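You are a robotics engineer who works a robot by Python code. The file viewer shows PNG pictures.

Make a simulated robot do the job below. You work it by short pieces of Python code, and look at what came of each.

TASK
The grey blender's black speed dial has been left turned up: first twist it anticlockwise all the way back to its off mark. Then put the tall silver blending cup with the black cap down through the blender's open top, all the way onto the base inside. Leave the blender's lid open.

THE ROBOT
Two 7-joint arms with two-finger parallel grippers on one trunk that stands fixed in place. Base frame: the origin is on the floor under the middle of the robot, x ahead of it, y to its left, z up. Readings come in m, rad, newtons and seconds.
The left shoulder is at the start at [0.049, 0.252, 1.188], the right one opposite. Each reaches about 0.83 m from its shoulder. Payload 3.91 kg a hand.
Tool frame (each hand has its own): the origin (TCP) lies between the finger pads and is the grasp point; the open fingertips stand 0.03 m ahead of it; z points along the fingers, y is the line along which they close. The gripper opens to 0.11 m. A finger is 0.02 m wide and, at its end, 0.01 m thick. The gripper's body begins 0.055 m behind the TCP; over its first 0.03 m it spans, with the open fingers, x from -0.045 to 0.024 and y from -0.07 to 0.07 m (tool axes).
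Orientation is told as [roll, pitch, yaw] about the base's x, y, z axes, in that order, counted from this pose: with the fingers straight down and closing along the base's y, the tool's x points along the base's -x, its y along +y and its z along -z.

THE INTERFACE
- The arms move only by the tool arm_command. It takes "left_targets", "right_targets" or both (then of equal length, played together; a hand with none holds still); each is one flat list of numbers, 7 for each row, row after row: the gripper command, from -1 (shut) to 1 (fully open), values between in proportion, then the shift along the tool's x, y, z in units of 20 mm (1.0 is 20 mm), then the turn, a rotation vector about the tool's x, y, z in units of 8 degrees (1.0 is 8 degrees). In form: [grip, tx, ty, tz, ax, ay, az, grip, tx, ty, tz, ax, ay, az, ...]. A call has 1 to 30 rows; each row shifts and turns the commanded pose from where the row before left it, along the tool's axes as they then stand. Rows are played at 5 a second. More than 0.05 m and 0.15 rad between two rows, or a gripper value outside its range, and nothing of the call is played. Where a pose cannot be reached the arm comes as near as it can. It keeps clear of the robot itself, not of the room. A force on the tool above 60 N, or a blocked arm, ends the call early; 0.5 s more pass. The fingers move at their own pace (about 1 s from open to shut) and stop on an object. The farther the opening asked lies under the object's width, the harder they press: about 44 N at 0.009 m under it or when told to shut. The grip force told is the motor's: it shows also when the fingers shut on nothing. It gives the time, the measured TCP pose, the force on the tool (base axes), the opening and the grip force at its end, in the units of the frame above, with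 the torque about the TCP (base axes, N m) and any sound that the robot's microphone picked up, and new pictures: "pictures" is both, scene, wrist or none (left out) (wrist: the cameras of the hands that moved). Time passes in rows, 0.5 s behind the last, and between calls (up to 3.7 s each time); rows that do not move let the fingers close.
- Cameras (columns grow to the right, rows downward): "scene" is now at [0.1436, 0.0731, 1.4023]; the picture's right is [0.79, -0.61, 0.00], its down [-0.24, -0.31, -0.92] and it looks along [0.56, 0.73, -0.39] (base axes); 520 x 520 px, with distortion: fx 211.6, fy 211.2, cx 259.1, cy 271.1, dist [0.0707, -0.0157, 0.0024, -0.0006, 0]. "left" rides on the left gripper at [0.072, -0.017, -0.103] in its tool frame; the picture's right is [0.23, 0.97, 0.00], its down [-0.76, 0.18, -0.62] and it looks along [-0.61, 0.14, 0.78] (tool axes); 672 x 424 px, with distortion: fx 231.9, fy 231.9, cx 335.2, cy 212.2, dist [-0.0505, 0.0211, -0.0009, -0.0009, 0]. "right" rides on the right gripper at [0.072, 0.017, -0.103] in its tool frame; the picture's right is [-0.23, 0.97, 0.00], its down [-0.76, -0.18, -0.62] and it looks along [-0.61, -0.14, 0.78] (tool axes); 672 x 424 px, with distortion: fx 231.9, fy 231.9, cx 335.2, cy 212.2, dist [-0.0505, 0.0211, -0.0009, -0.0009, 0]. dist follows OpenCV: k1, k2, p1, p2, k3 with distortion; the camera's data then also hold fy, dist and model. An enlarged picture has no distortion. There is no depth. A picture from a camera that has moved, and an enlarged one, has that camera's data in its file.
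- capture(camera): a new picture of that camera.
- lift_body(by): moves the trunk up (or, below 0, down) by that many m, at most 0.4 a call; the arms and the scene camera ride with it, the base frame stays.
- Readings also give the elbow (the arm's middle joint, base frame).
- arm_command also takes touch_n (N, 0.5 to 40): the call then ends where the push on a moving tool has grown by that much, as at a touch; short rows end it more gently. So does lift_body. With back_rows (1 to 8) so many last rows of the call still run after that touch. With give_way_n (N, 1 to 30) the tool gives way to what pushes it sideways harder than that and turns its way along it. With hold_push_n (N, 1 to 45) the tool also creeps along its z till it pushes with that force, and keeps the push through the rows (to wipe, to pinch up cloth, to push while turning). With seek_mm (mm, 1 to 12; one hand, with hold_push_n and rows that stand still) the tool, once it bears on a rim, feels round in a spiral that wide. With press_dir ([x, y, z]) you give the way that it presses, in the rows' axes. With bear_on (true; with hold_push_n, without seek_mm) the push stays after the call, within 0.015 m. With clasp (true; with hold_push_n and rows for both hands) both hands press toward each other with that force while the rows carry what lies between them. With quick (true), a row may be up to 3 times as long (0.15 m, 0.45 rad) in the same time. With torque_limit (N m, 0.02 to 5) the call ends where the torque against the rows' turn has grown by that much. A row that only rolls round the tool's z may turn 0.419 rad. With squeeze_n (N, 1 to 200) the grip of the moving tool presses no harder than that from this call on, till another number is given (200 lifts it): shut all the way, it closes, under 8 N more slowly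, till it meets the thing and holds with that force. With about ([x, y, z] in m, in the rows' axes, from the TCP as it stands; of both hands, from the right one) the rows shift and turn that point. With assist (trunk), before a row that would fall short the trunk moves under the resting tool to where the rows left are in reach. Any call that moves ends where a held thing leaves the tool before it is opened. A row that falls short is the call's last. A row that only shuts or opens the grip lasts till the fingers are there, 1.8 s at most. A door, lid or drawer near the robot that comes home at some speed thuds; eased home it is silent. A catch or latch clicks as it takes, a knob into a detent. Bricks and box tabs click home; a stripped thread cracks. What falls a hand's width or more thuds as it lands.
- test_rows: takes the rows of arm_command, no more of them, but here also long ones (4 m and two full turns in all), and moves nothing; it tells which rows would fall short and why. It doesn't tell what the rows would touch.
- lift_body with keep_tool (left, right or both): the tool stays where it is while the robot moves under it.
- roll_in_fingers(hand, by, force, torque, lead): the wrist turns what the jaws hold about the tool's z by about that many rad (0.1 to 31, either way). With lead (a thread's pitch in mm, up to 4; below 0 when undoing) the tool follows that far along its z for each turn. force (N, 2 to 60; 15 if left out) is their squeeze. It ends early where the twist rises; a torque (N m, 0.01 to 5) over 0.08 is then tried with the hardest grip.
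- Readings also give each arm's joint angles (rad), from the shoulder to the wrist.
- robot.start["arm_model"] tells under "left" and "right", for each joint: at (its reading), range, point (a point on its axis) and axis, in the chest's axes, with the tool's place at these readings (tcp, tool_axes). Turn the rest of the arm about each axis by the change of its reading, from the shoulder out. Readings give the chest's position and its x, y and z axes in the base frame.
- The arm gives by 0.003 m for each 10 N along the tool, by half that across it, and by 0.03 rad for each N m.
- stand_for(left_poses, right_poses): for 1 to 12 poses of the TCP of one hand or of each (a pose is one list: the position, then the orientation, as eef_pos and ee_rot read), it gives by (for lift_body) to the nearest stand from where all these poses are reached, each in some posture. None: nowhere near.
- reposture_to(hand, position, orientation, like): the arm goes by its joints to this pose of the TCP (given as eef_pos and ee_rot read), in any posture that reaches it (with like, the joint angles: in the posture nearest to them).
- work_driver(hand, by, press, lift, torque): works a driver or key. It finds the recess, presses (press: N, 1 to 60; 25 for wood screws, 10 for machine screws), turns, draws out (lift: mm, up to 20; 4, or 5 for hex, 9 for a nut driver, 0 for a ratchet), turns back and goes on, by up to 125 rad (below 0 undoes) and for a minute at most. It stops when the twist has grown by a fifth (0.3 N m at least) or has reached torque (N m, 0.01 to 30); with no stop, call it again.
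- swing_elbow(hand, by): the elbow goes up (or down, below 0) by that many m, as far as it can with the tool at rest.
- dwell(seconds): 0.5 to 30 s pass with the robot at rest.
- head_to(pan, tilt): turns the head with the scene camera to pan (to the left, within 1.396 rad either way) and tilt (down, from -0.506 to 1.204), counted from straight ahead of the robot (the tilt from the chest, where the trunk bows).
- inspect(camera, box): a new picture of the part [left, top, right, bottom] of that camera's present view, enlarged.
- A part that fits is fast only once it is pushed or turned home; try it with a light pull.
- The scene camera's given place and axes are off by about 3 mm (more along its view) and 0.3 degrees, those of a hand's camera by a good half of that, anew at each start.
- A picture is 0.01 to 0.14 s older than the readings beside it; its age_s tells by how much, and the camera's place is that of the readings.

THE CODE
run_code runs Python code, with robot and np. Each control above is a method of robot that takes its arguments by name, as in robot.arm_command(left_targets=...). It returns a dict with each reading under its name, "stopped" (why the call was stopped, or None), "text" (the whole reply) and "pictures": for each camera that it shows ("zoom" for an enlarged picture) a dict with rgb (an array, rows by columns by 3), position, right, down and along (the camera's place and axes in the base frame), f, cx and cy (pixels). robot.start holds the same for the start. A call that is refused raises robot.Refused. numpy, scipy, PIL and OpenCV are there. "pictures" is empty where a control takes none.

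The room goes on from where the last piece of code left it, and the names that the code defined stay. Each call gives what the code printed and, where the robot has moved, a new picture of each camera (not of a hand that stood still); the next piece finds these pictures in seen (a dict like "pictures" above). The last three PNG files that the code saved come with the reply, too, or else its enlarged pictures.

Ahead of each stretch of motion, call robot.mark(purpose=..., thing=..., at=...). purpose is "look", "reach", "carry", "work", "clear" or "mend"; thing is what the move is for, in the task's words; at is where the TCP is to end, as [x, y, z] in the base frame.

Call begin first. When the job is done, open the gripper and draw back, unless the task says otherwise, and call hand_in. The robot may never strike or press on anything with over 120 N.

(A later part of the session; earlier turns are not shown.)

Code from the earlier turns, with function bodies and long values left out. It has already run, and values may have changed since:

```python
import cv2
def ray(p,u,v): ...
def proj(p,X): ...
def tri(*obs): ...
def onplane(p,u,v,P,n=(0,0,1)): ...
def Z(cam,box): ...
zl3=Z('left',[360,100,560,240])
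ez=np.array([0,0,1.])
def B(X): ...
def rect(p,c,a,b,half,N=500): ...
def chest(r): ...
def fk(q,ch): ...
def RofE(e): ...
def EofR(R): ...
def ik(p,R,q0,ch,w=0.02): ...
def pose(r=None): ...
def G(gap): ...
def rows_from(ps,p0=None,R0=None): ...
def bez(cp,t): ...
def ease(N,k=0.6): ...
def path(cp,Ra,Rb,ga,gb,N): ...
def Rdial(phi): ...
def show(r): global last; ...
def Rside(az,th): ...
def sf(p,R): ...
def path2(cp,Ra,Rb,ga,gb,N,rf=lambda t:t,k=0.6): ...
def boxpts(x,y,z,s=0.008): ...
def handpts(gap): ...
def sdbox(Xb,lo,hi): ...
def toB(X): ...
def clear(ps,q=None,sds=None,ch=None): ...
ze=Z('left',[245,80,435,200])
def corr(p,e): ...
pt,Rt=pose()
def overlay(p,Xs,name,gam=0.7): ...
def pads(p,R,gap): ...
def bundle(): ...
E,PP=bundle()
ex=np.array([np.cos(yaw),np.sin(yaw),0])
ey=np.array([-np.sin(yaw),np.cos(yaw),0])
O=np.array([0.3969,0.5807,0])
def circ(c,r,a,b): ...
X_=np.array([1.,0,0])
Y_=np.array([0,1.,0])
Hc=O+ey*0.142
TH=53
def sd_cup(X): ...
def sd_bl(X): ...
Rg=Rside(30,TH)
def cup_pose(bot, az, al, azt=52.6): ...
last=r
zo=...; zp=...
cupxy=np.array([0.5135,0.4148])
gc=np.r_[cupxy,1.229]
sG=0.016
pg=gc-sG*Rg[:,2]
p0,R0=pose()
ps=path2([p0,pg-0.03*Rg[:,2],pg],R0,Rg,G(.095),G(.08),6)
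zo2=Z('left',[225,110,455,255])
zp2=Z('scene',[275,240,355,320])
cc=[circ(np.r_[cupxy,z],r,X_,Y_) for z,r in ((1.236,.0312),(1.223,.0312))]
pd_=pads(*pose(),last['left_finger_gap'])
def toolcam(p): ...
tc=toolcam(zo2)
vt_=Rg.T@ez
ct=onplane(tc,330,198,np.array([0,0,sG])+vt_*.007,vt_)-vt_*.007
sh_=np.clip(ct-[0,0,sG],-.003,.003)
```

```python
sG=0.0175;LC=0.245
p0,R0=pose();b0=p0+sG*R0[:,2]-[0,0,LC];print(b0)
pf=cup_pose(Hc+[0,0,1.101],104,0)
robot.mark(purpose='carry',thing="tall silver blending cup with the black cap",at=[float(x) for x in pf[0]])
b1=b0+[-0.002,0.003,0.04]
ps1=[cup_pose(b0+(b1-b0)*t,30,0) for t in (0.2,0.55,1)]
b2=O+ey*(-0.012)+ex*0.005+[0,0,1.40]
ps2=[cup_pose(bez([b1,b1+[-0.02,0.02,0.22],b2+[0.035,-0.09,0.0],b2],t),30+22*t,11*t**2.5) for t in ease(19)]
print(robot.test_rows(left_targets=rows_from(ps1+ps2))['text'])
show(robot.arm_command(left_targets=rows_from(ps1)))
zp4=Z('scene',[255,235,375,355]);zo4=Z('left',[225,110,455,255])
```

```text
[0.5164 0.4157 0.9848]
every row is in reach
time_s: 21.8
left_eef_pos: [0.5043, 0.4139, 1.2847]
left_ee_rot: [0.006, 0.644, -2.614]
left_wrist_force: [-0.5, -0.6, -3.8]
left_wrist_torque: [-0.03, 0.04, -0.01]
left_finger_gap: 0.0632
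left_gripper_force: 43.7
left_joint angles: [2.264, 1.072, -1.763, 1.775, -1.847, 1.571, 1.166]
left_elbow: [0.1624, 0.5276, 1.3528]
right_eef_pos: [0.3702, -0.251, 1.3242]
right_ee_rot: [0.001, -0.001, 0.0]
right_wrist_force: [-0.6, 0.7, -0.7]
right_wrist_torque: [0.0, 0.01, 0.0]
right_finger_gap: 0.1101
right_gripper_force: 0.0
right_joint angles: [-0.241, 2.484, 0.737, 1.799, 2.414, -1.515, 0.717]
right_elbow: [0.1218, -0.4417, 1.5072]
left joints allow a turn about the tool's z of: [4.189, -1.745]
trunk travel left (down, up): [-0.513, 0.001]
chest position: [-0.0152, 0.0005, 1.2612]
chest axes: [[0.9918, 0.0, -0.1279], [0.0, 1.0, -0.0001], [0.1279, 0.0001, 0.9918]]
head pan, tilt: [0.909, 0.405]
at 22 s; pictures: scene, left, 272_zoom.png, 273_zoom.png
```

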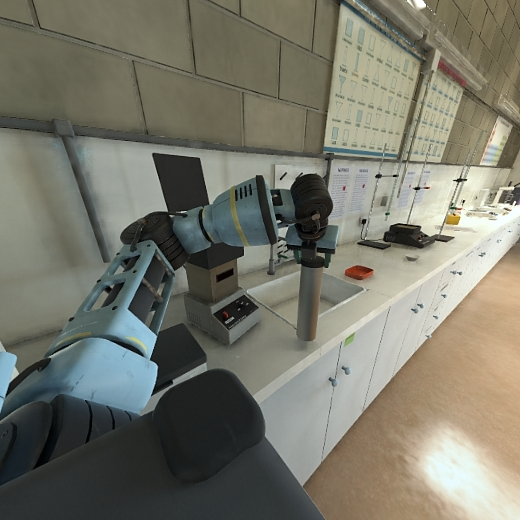

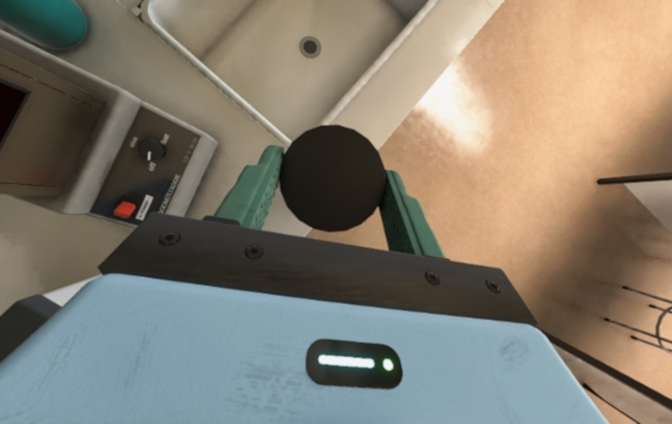

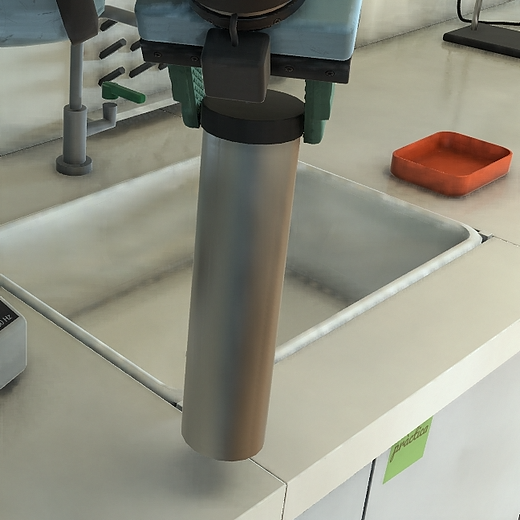

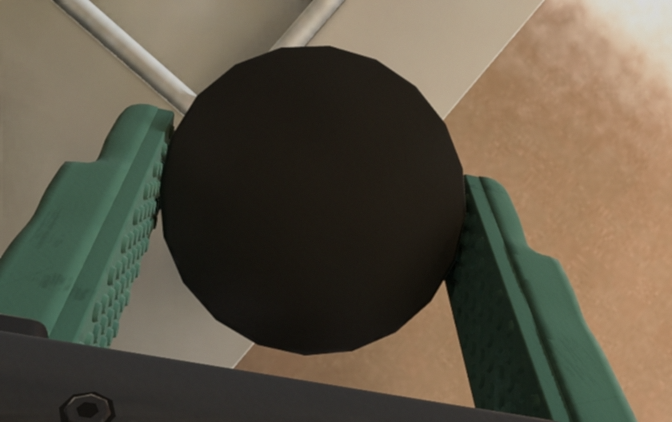

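```python
vt_=Rside(0,TH).T@ez;ax1=np.array([0,1.,0]);ax2=np.cross(ax1,vt_)
def cuprings(p,R,hs=(-LC,-0.006,0.007)):
    return [p+circ(np.array([0,0,sG])+vt_*h,.0297 if h<-.01 else .0315,ax1,ax2)@R.T for h in hs]
def cupclear(ps): return np.array([sd_bl(np.vstack(cuprings(p,R,np.linspace(-LC,.007,40)))).min() for p,R,g in ps])
print(cupclear(ps2))
rr=np.array(rows_from(ps2)).reshape(-1,7);print(np.linalg.norm(rr[:,1:4],axis=1).max()*.02)
if cupclear(ps2).min()>0.03:
    show(robot.arm_command(left_targets=rows_from(ps2)))
    zo5=Z('left',[195,90,475,267]);zp5=Z('scene',[150,90,320,260])
    def sq(h,z,c=None): c=Hc if c is None else c;return np.array([c+h*(a*ex+b*ey)+[0,0,z] for a,b in ((1,1),(1,-1),(-1,-1),(-1,1))])
    ov=cuprings(*pose())+[sq(.079,1.365),sq(.061,1.365)]
    overlay(corr(zo5,E['l']),ov+[sq(.05,1.101)],'o2.png',.5);overlay(corr(zp5,E['s']),ov,'o3.png')
```

```text
[0.2173 0.2145 0.2108 0.2061 0.2019 0.1947 0.1862 0.1765 0.1658 0.154  0.1413 0.1278 0.1141 0.1016 0.0906 0.0808 0.0721 0.0649 0.0594]
0.03425196769550949
time_s: 26.1
left_eef_pos: [0.3691, 0.5224, 1.6513]
left_ee_rot: [-0.002, 0.834, -2.234]
left_wrist_force: [0.6, 0.1, -4.3]
left_wrist_torque: [-0.12, 0.09, 0.0]
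left_finger_gap: 0.0632
left_gripper_force: 43.5
left_joint angles: [2.847, 0.651, -1.754, 0.819, -2.04, 2.002, 0.592]
left_elbow: [0.1238, 0.4309, 1.5168]
right_eef_pos: [0.3705, -0.251, 1.324]
right_ee_rot: [0.001, 0.0, 0.0]
right_wrist_force: [0.5, -0.6, 0.9]
right_wrist_torque: [-0.02, -0.01, -0.01]
right_finger_gap: 0.1101
right_gripper_force: 0.0
right_joint angles: [-0.244, 2.485, 0.735, 1.798, 2.412, -1.513, 0.716]
right_elbow: [0.1218, -0.4417, 1.5072]
left joints allow a turn about the tool's z of: [3.491, -2.269]
trunk travel left (down, up): [-0.513, 0.001]
chest position: [-0.0156, 0.0005, 1.2615]
chest axes: [[0.9921, 0.0, -0.1256], [0.0, 1.0, -0.0001], [0.1256, 0.0001, 0.9921]]
head pan, tilt: [0.909, 0.405]
at 26 s; pictures: scene, left, o2.png, o3.png
```

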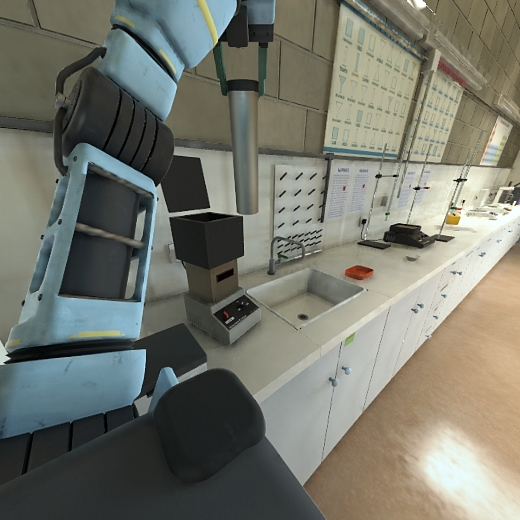

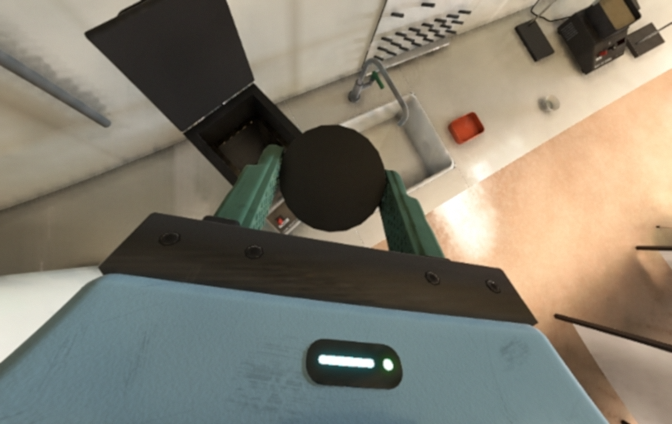

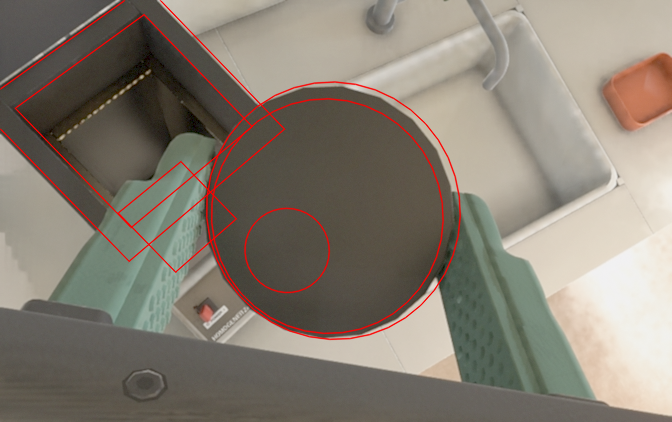

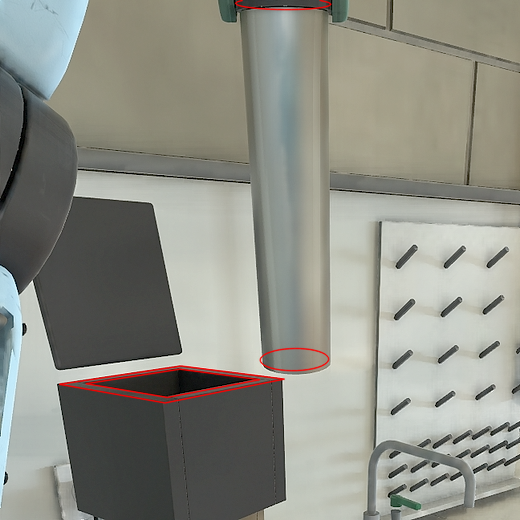

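```python
zin=Z('left',[170,75,320,190]);zc_=corr(zin,E['l'])
overlay(zc_,[],'o1.png',.4);overlay(zc_,[sq(.079,1.365),sq(.061,1.365),sq(.05,1.235),sq(.05,1.101)],'o2.png',.4)
from scipy.interpolate import PchipInterpolator as PI
b3=Hc+[0,0,1.388]
ps3=[cup_pose(bez([b2,O+ey*0.09+[0,0,1.40],Hc+[0,0,1.40],b3],t),52+8*t,11+2.5*t) for t in ease(8)]
zk_=[1.09,1.13,1.18,1.25,1.29,1.34,1.388]
faz=PI(zk_,[104,102,91,76,69,63,60]);fal=PI(zk_,[0,0,0,1.0,4.5,9.5,13.5])
ps4=[cup_pose(Hc+[0,0,z],float(faz(z)),float(fal(z))) for z in np.linspace(1.375,1.098,20)]
print(cupclear(ps3+ps4))
q=np.array(last['left_joint angles']);ch1=chest(last)
for p,R,g in ps3+ps4:
    q,e1,e2=ik(p,R,q,ch1);J=fk(q,ch1)[2];print(p,q,'%.4f'%e1,'%.3f'%np.linalg.norm(J[5]-J[1]))
clear([(p,R,G(.064)) for p,R,g in ps4[-6:]],sds=[sd_bl])
print(robot.test_rows(left_targets=rows_from(ps3+ps4))['text'])
```

```text
[ 0.0443  0.0332  0.0286  0.0272  0.025   0.0258  0.0298  0.0297  0.0284  0.0266  0.0253  0.0245  0.0243  0.0247  0.0253  0.0269  0.0227  0.0203
  0.0201  0.0202  0.0203  0.0203  0.0203  0.0203  0.0203  0.0203  0.0116 -0.003 ]
[0.3611 0.5436 1.652 ] [ 2.8637  0.6751 -1.7669  0.8029 -2.0599  1.9844  0.5521] 0.0000 0.613
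[0.3507 0.5722 1.6516] [ 2.8813  0.7012 -1.7842  0.7662 -2.0862  1.9546  0.4981] 0.0000 0.616
[0.3399 0.6022 1.6508] [ 2.8972  0.7209 -1.8027  0.7136 -2.1146  1.9168  0.4403] 0.0000 0.621
[0.3304 0.6281 1.6493] [ 2.9083  0.7337 -1.8187  0.6609 -2.1396  1.879   0.394 ] 0.0000 0.625
[0.3235 0.6465 1.6469] [ 2.9155  0.7467 -1.8303  0.6321 -2.1588  1.8518  0.3718] 0.0000 0.627
[0.3193 0.6567 1.6437] [ 2.9211  0.7662 -1.8377  0.6417 -2.1724  1.842   0.3775] 0.0000 0.626
[0.3173 0.6603 1.6401] [ 2.9257  0.7892 -1.8417  0.678  -2.1812  1.8462  0.401 ] 0.0000 0.624
[0.3167 0.6605 1.6374] [ 2.9286  0.8068 -1.8434  0.7137 -2.1858  1.8545  0.4244] 0.0000 0.621
[0.3194 0.6639 1.6256] [ 2.9196  0.8359 -1.8452  0.752  -2.1828  1.8675  0.4507] 0.0000 0.617
[0.3228 0.668  1.6123] [ 2.9069  0.8634 -1.8483  0.7844 -2.1802  1.8797  0.4798] 0.0000 0.614
[0.3263 0.6724 1.5991] [ 2.8919  0.8865 -1.852   0.8076 -2.1779  1.8897  0.5082] 0.0000 0.612
[0.3302 0.677  1.5857] [ 2.8743  0.9051 -1.8565  0.821  -2.1757  1.8976  0.5356] 0.0000 0.611
[0.3345 0.6821 1.5723] [ 2.8529  0.9171 -1.8621  0.8211 -2.1742  1.9035  0.5629] 0.0000 0.611
[0.3389 0.6874 1.5588] [ 2.8292  0.9259 -1.8684  0.8151 -2.1732  1.9083  0.5919] 0.0000 0.612
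[0.3431 0.6923 1.545 ] [ 2.8047  0.9346 -1.8749  0.8103 -2.1727  1.9133  0.6242] 0.0000 0.612
[0.3477 0.6976 1.5312] [ 2.7757  0.9362 -1.8822  0.7908 -2.1721  1.9159  0.6551] 0.0000 0.614
[0.3518 0.7022 1.517 ] [ 2.7471  0.9405 -1.8897  0.7797 -2.1731  1.9207  0.6943] 0.0000 0.615
[0.3538 0.7041 1.5026] [ 2.7278  0.9638 -1.8964  0.8153 -2.1785  1.9352  0.7566] 0.0000 0.611
[0.3553 0.7052 1.4881] [ 2.7092  0.9891 -1.9031  0.8575 -2.1851  1.9516  0.8256] 0.0000 0.607
[0.3565 0.706  1.4736] [ 2.6891  1.0116 -1.9098  0.8949 -2.1914  1.9678  0.8959] 0.0000 0.603
[0.3576 0.7066 1.459 ] [ 2.6678  1.0324 -1.9163  0.9289 -2.1969  1.9838  0.967 ] 0.0000 0.599
[0.3584 0.7068 1.4444] [ 2.6458  1.0523 -1.9222  0.9613 -2.2012  1.9994  1.0386] 0.0000 0.595
[0.3591 0.7069 1.4299] [ 2.6396  1.0668 -1.9602  0.9899 -2.1849  2.0071  1.1183] 0.0000 0.592
[0.3598 0.7069 1.4153] [ 2.6469  1.0712 -2.0304  1.0072 -2.1485  2.0071  1.2079] 0.0000 0.590
[0.3604 0.707  1.4007] [ 2.6476  1.0775 -2.0845  1.0244 -2.1187  2.0071  1.2879] 0.0000 0.587
[0.3607 0.7071 1.3861] [ 2.6408  1.0958 -2.1085  1.0554 -2.1048  2.0071  1.3453] 0.0000 0.583
[0.3609 0.7072 1.3716] [ 2.6276  1.1208 -2.1134  1.0925 -2.102   2.0071  1.3894] 0.0000 0.578
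[0.361  0.7072 1.357 ] [ 2.6143  1.1467 -2.1169  1.1303 -2.1     2.0042  1.4278] 0.0000 0.573
[0.3591 0.7069 1.4299] 0.000  | fing 0.035 body 0.084 cam 0.072 arm 0.086
[0.3598 0.7069 1.4153] 0.000  | fing 0.020 body 0.070 cam 0.071 arm 0.078
[0.3604 0.707  1.4007] 0.000  | fing 0.017 body 0.055 cam 0.073 arm 0.070
[0.3607 0.7071 1.3861] 0.000  | fing 0.012 body 0.040 cam 0.074 arm 0.060
[0.3609 0.7072 1.3716] 0.000  | fing 0.012 body 0.026 cam 0.075 arm 0.049
[0.361  0.7072 1.357 ] 0.000  | fing 0.012 body 0.011 cam 0.072 arm 0.039
every row is in reach
at 26 s; pictures: scene, o1.png, o2.png
```

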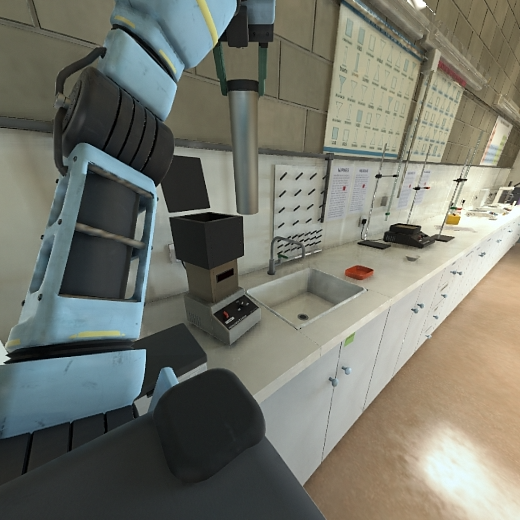

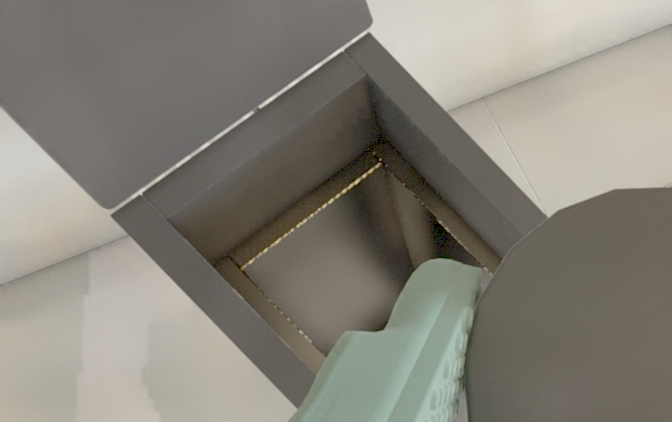

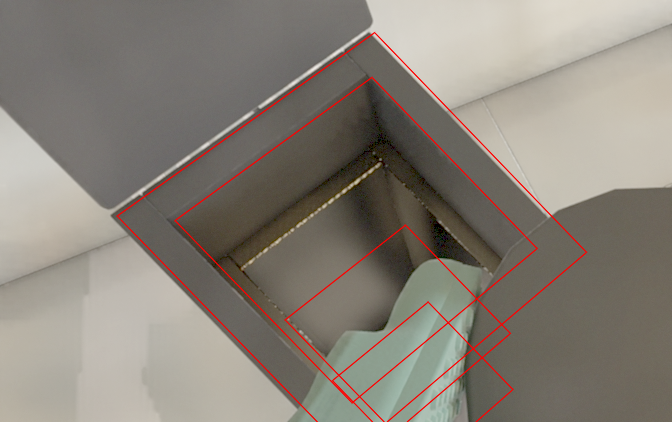

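```python
oc=[B(onplane(zc_,*uv,1.365)) for uv in [(111,213),(369,33),(167,219),(367,76)]];print(oc)
print([B(onplane(zc_,*uv,O+ey*.193,ey)) for uv in [(241,270),(383,162)]])
Hc=O+ey*0.142-ex*0.002
def sd_bl(X):
    Xb=toB(X)-B(Hc)
    box=np.maximum(sdbox(Xb,[-.079,-.079,1.231],[.079,.079,1.365]),-sdbox(Xb,[-.061,-.061,1],[.061,.061,2]))
    col=np.maximum(sdbox(Xb,[-.061,-.061,1.09],[.061,.061,1.315]),-sdbox(Xb,[-.05,-.05,0],[.05,.05,2]))
    return np.min([box,col,sdbox(Xb,[-.08,-.073,.98],[.08,.08,1.101]),sdbox(Xb,[-.08,.075,1.375],[.08,.11,1.46]),sdbox(Xb,[-.08,.085,1.46],[.08,.11,1.536])],0)
def capc(z):
    m=(z['rgb'].astype(int).max(2)<70).astype(np.uint8);k=np.zeros_like(m);cv2.circle(k,(314,200),160,1,-1);m=cv2.morphologyEx(m*k,cv2.MORPH_OPEN,np.ones((9,9),np.uint8))
    col=np.nonzero(m[:,314])[0];return col.min(),col.max()
print(capc(zo4),capc(Z('left',[225,110,455,255])))
b3=Hc+[0,0,1.388]
ps3=[cup_pose(bez([b2,O+ey*0.09+[0,0,1.40],Hc+[0,0,1.40],b3],t),52+8*t,11+2.5*t) for t in ease(8)]
show(robot.arm_command(left_targets=rows_from(ps3)))
zo6=Z('left',[195,90,475,267]);zp6=Z('scene',[135,95,295,255])
ov=cuprings(*pose())+[sq(.079,1.365),sq(.061,1.365)]
overlay(corr(zo6,E['l']),ov+[sq(.05,1.31)],'o2.png',.5);overlay(corr(zp6,E['s']),ov,'o3.png')
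print(B(cuprings(*pose())[0][:-1].mean(0)))
```

```text
[array([-0.0801,  0.2236,  1.365 ]), array([0.0766, 0.2222, 1.365 ]), array([-0.0632,  0.2056,  1.365 ]), array([0.0596, 0.2047, 1.365 ])]
[array([-0.0521,  0.193 ,  1.3117]), array([0.0483, 0.193 , 1.3118])]
(np.int64(47), np.int64(353)) (np.int64(46), np.int64(353))
time_s: 28.8
left_eef_pos: [0.3146, 0.659, 1.6393]
left_ee_rot: [0.051, 0.884, -2.066]
left_wrist_force: [0.1, 0.0, -4.1]
left_wrist_torque: [-0.12, 0.12, 0.01]
left_finger_gap: 0.0632
left_gripper_force: 43.9
left_joint angles: [2.937, 0.812, -1.862, 0.733, -2.169, 1.852, 0.435]
left_elbow: [0.0924, 0.4735, 1.494]
right_eef_pos: [0.3701, -0.2508, 1.3242]
right_ee_rot: [0.001, -0.001, 0.0]
right_wrist_force: [-0.4, -0.1, -0.1]
right_wrist_torque: [0.01, 0.04, 0.03]
right_finger_gap: 0.1101
right_gripper_force: 0.1
right_joint angles: [-0.248, 2.485, 0.735, 1.798, 2.412, -1.513, 0.716]
right_elbow: [0.1224, -0.4378, 1.5098]
left joints allow a turn about the tool's z of: [3.316, -2.618]
trunk travel left (down, up): [-0.513, 0.001]
chest position: [-0.0168, -0.0003, 1.2615]
chest axes: [[0.9925, 0.0, -0.1226], [0.0, 1.0, -0.0003], [0.1226, 0.0003, 0.9925]]
head pan, tilt: [0.909, 0.405]
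[-0.0008  0.1412  1.3903]
at 29 s; pictures: scene, left, o2.png, o3.png
```

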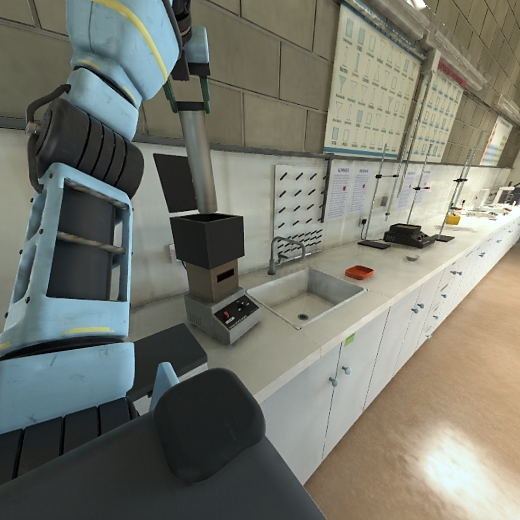

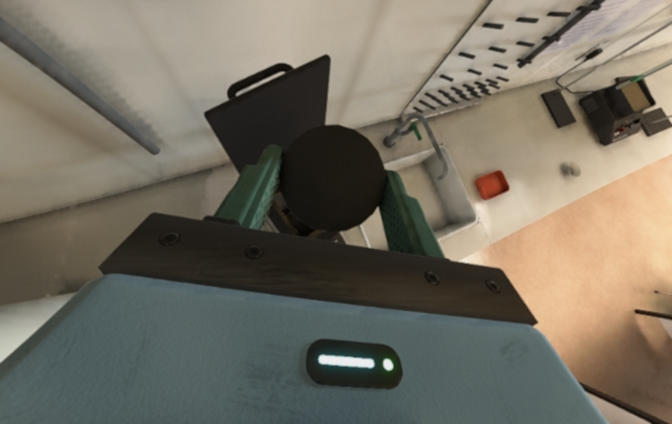

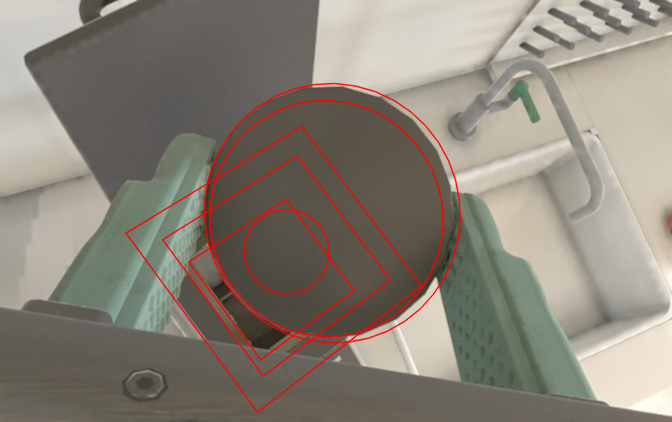

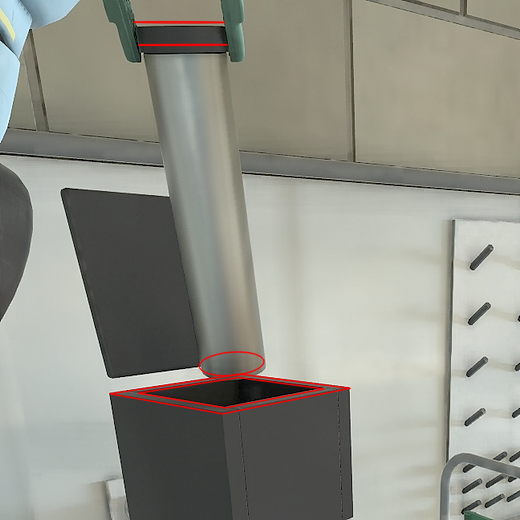

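```python
cp_=lambda z:cup_pose(Hc+[0,0,z],float(faz(max(z,1.09))),float(fal(max(z,1.09))))
ps4=[cp_(z) for z in 1.388-(1.388-1.22)*ease(13,.4)]
ps5=[cp_(z) for z in np.linspace(1.215,1.094,25)]
print(cupclear(ps4))
r=robot.arm_command(left_targets=rows_from(ps4));last=r
print(r['stopped'],r['left_wrist_force'],r['left_wrist_torque'],B(cuprings(*pose())[0][:-1].mean(0)),r['left_joint angles'])
zp7=Z('scene',[150,130,270,250]);overlay(corr(zp7,E['s']),cuprings(*pose())+[sq(.079,1.365),sq(.061,1.365)],'o1.png')
t=robot.test_rows(left_targets=rows_from(ps5))['text'];print(t)
if not r['stopped'] and np.linalg.norm(np.array(r['left_wrist_force'])-[0,0,-4])<2.5 and t.startswith('every'):
    show(robot.arm_command(left_targets=rows_from(ps5),touch_n=5))
    print(B(cuprings(*pose())[0][:-1].mean(0)))
    zo8=Z('left',[165,70,505,284]);zp8=Z('scene',[165,165,265,265])
    overlay(corr(zo8,E['l']),[sq(.079,1.365),sq(.061,1.365),sq(.05,1.312)],'o2.png',.5);overlay(corr(zp8,E['s']),[],'o3.png')
```

```text
[0.0284 0.0275 0.0258 0.0221 0.0198 0.0186 0.0177 0.0178 0.0185 0.0192 0.0195 0.0196 0.0198]
None [0.0, 0.9, -4.0] [-0.06, 0.01, -0.01] [-0.0019  0.143   1.2178] [2.69, 1.004, -1.902, 0.88, -2.194, 1.967, 0.871]
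every row is in reach
time_s: 37.4
left_eef_pos: [0.3589, 0.7057, 1.3646]
left_ee_rot: [-0.001, 0.65, -1.329]
left_wrist_force: [-0.1, -0.4, -3.6]
left_wrist_torque: [0.1, 0.01, -0.03]
left_finger_gap: 0.0632
left_gripper_force: 43.1
left_joint angles: [2.613, 1.141, -2.105, 1.126, -2.11, 2.018, 1.421]
left_elbow: [0.1142, 0.5413, 1.3798]
right_eef_pos: [0.3693, -0.2524, 1.3231]
right_ee_rot: [0.001, -0.001, 0.0]
right_wrist_force: [-0.1, 0.1, -0.2]
right_wrist_torque: [0.04, 0.01, 0.01]
right_finger_gap: 0.1101
right_gripper_force: 0.1
right_joint angles: [-0.25, 2.487, 0.733, 1.798, 2.412, -1.511, 0.716]
right_elbow: [0.1224, -0.4378, 1.5098]
left joints allow a turn about the tool's z of: [4.363, -1.571]
trunk travel left (down, up): [-0.514, 0.0]
chest position: [-0.017, -0.0005, 1.2616]
chest axes: [[0.9925, 0.0, -0.1223], [0.0, 1.0, -0.0001], [0.1223, 0.0001, 0.9925]]
head pan, tilt: [0.909, 0.405]
stopped in row 25 (left hand): the force on the tool changed by as much as was asked; the commanded pose now lies on the row's line, as far along as the tool got
[-0.0026  0.1422  1.1057]
at 37 s; pictures: scene, left, o1.png, o2.png, o3.png
```

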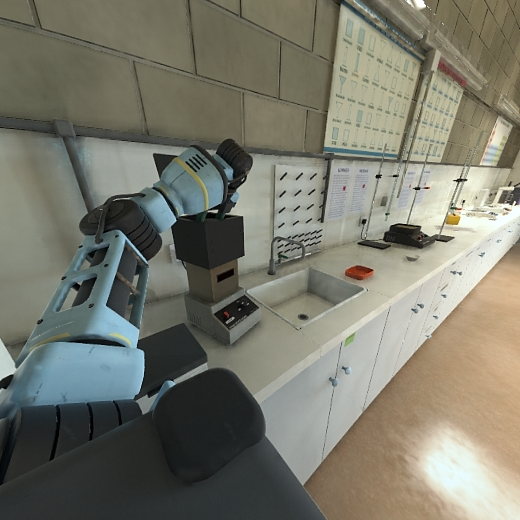

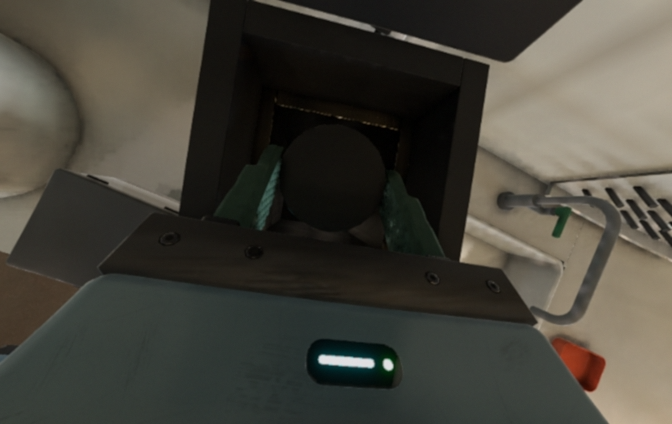

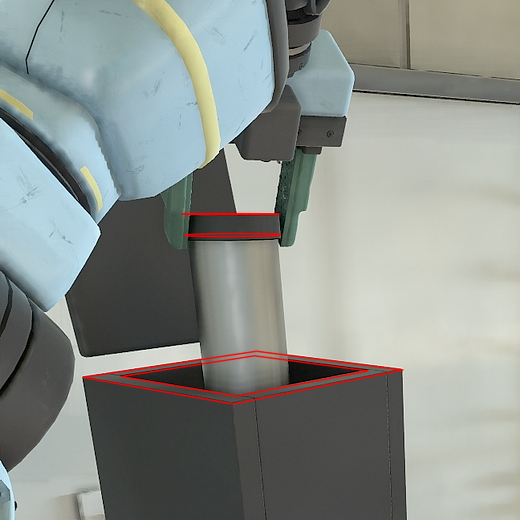

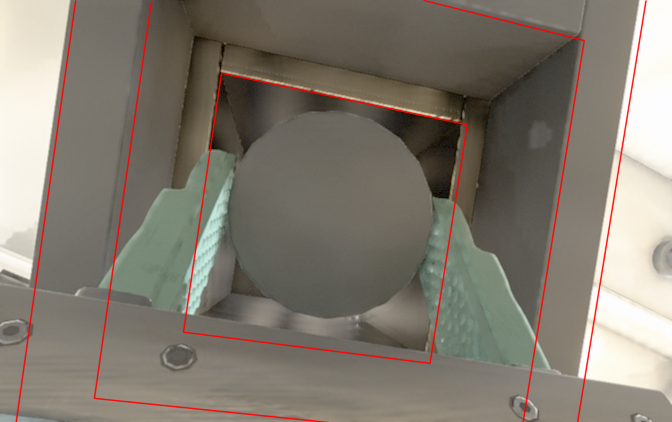

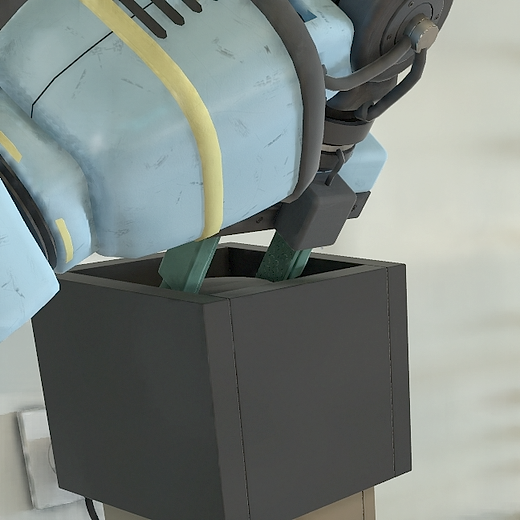

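```python
p0,R0=pose()
show(robot.arm_command(left_targets=rows_from([(p0-[0,0,d],R0,-1) for d in (0.0015,0.003,0.003,0.003)])))
print(B(cuprings(*pose())[0][:-1].mean(0)))
zp9=Z('scene',[180,175,260,255]);overlay(zp9,[],'o3.png',.6)
```

```text
time_s: 38.4
left_eef_pos: [0.3586, 0.7046, 1.3633]
left_ee_rot: [-0.001, 0.652, -1.329]
left_wrist_force: [1.0, 0.8, 5.0]
left_mean force: [0.3, 0.47, 4.29]
left_wrist_torque: [0.06, 0.06, 0.01]
left_finger_gap: 0.0632
left_gripper_force: 43.6
left_joint angles: [2.609, 1.141, -2.103, 1.129, -2.11, 2.018, 1.422]
left_elbow: [0.1123, 0.5446, 1.3799]
right_eef_pos: [0.3699, -0.2529, 1.3228]
right_ee_rot: [0.001, 0.0, 0.0]
right_wrist_force: [-0.3, 0.7, 0.0]
right_mean force: [0.01, -0.17, 0.14]
right_wrist_torque: [0.0, 0.01, -0.02]
right_finger_gap: 0.1101
right_gripper_force: 0.2
right_joint angles: [-0.25, 2.487, 0.733, 1.796, 2.412, -1.511, 0.716]
right_elbow: [0.1224, -0.4378, 1.5098]
left joints allow a turn about the tool's z of: [4.363, -1.571]
trunk travel left (down, up): [-0.514, 0.0]
chest position: [-0.0171, -0.0005, 1.2628]
chest axes: [[0.9926, 0.0, -0.1218], [0.0, 1.0, 0.0003], [0.1218, -0.0003, 0.9926]]
head pan, tilt: [0.909, 0.405]
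[-0.0032  0.1418  1.1044]
at 38 s; pictures: scene, o3.png
```

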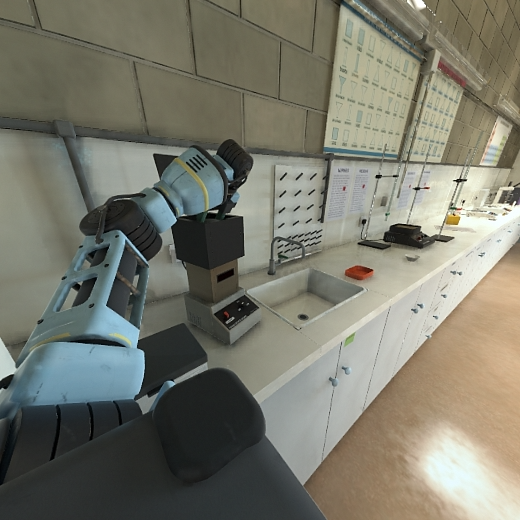

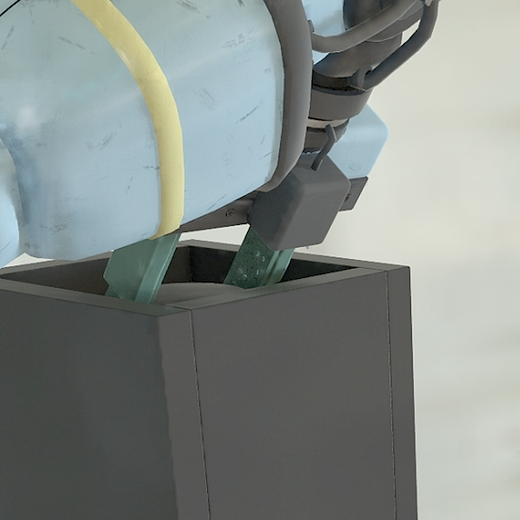

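```python
p0,R0=pose();g_=G(.074)
pe=np.array([0.40,0.53,1.47])
pa=p0+[0,0,.045]-ey*.012
psR=[(p0,R0,g_),(p0,R0,g_),(p0+[0,0,.008]-ey*.002,R0,g_),(p0+[0,0,.024]-ey*.006,Rside(101,TH-1),g_),(pa,Rside(96,TH-2),g_)]
psR2=path2([pa,pa+[0,-.02,.05],pe],Rside(96,TH-2),Rside(55,TH),g_,G(.1),9,rf=lambda t:1-(1-t)**1.2,k=.3)
t=robot.test_rows(left_targets=rows_from(psR+psR2))['text'];print(t)
clear(psR+psR2,sds=[sd_bl])
if t.startswith('every'):
    robot.mark(purpose='clear',thing="tall silver blending cup with the black cap",at=[float(x) for x in pe])
    show(robot.arm_command(left_targets=rows_from(psR+psR2)))
    z_a=Z('scene',[145,145,265,265]);z_b=Z('scene',[200,280,270,350]);z_c=Z('left',[60,0,400,214])
    overlay(corr(z_a,E['s']),[circ(Hc+[0,0,1.3555],.0315,X_,Y_)],'o1.png',.6);overlay(z_b,[],'o2.png',.8);overlay(z_c,[],'o3.png',.5)
```

```text
every row is in reach
[0.3586 0.7046 1.3633] 0.000  | fing 0.006 body 0.017 cam 0.077 arm 0.044
[0.3586 0.7046 1.3633] 0.000  | fing 0.006 body 0.017 cam 0.077 arm 0.044
[0.3591 0.7027 1.3713] 0.000  | fing 0.006 body 0.026 cam 0.080 arm 0.051
[0.3602 0.6988 1.3873] 0.000  | fing 0.008 body 0.041 cam 0.083 arm 0.063
[0.3618 0.693  1.4083] 0.000  | fing 0.014 body 0.060 cam 0.088 arm 0.080
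[0.3621 0.6886 1.4168] 0.000  | fing 0.022 body 0.069 cam 0.090 arm 0.087
[0.3633 0.6807 1.4262] 0.000  | fing 0.031 body 0.079 cam 0.096 arm 0.096
[0.3655 0.6687 1.4357] 0.000  | fing 0.041 body 0.089 cam 0.106 arm 0.105
[0.3691 0.6522 1.4446] 0.000  | fing 0.050 body 0.100 cam 0.122 arm 0.115
[0.374  0.6314 1.4525] 0.000  | fing 0.058 body 0.112 cam 0.141 arm 0.124
[0.38   0.6071 1.459 ] 0.000  | fing 0.064 body 0.124 cam 0.165 arm 0.133
[0.3867 0.5807 1.464 ] 0.000  | fing 0.070 body 0.137 cam 0.190 arm 0.140
[0.3936 0.5542 1.4676] 0.000  | fing 0.081 body 0.151 cam 0.216 arm 0.147
[0.4  0.53 1.47] 0.000  | fing 0.095 body 0.166 cam 0.231 arm 0.152
time_s: 42.8
left_eef_pos: [0.3996, 0.5296, 1.4662]
left_ee_rot: [0.0, 0.649, -2.175]
left_wrist_force: [0.5, 0.4, 0.2]
left_wrist_torque: [-0.02, 0.01, -0.02]
left_finger_gap: 0.1001
left_gripper_force: 0.2
left_joint angles: [2.766, 1.023, -1.939, 1.44, -1.791, 1.981, 1.072]
left_elbow: [0.105, 0.5204, 1.4303]
right_eef_pos: [0.3697, -0.2528, 1.3232]
right_ee_rot: [0.001, -0.001, 0.0]
right_wrist_force: [-0.2, -0.2, 0.1]
right_wrist_torque: [-0.01, -0.03, -0.02]
right_finger_gap: 0.1101
right_gripper_force: 0.1
right_joint angles: [-0.248, 2.485, 0.733, 1.798, 2.412, -1.513, 0.716]
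right_elbow: [0.1224, -0.4378, 1.5098]
left joints allow a turn about the tool's z of: [4.014, -1.92]
trunk travel left (down, up): [-0.514, 0.001]
chest position: [-0.0169, -0.0003, 1.2627]
chest axes: [[0.9925, 0.0, -0.1225], [0.0, 1.0, 0.0002], [0.1225, -0.0002, 0.9925]]
head pan, tilt: [0.909, 0.405]
at 43 s; pictures: scene, left, o1.png, o2.png, o3.png
```

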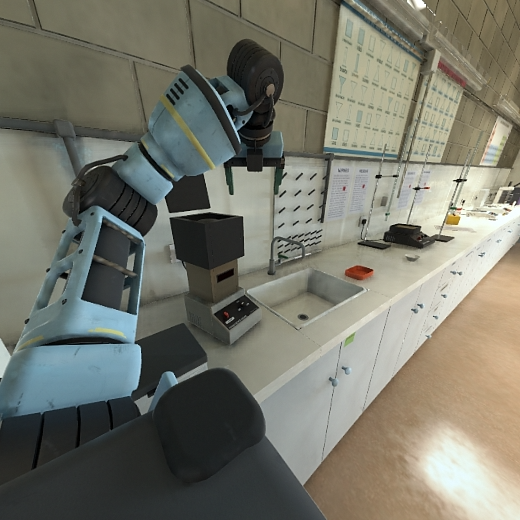

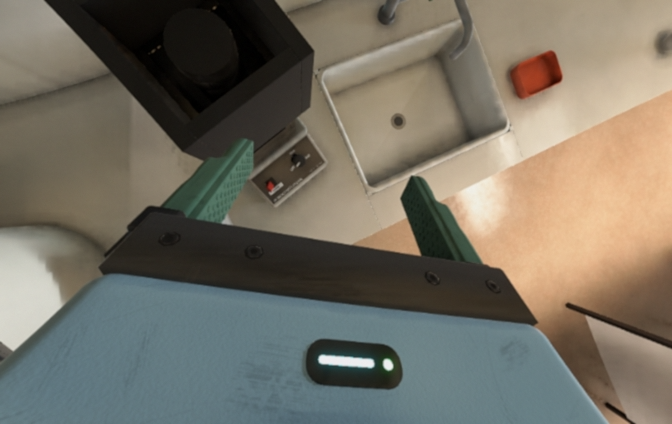

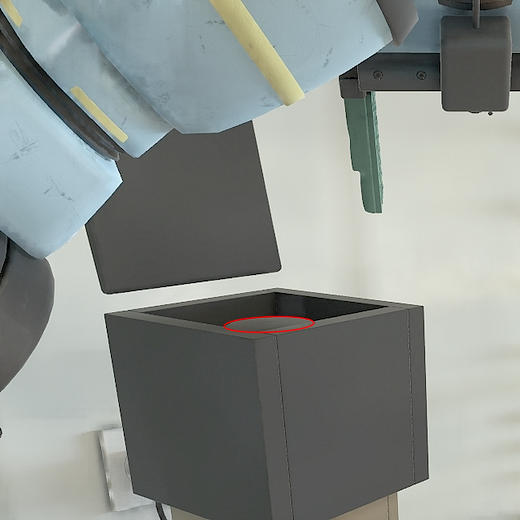

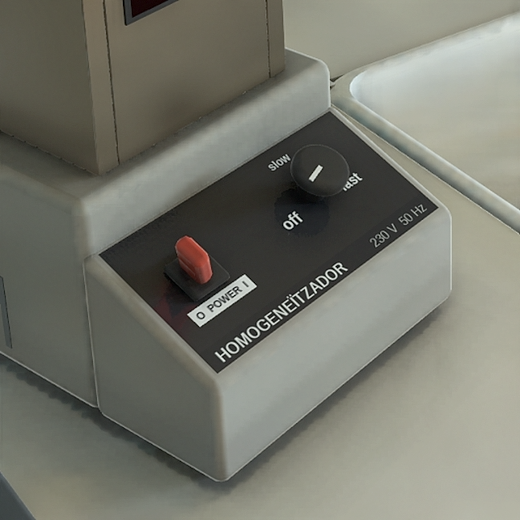

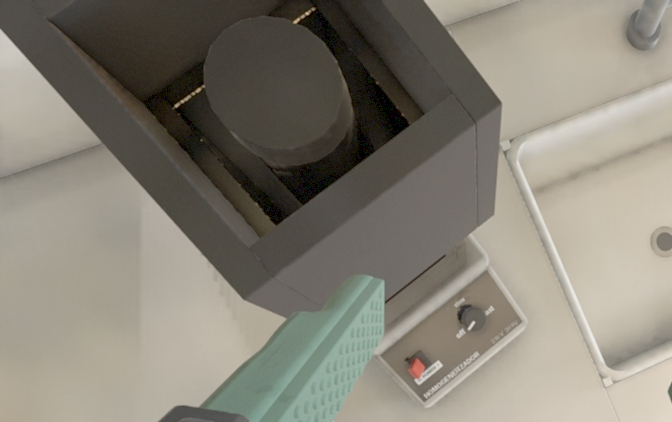

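Request:
hand_in()

```text
Handed in.
```

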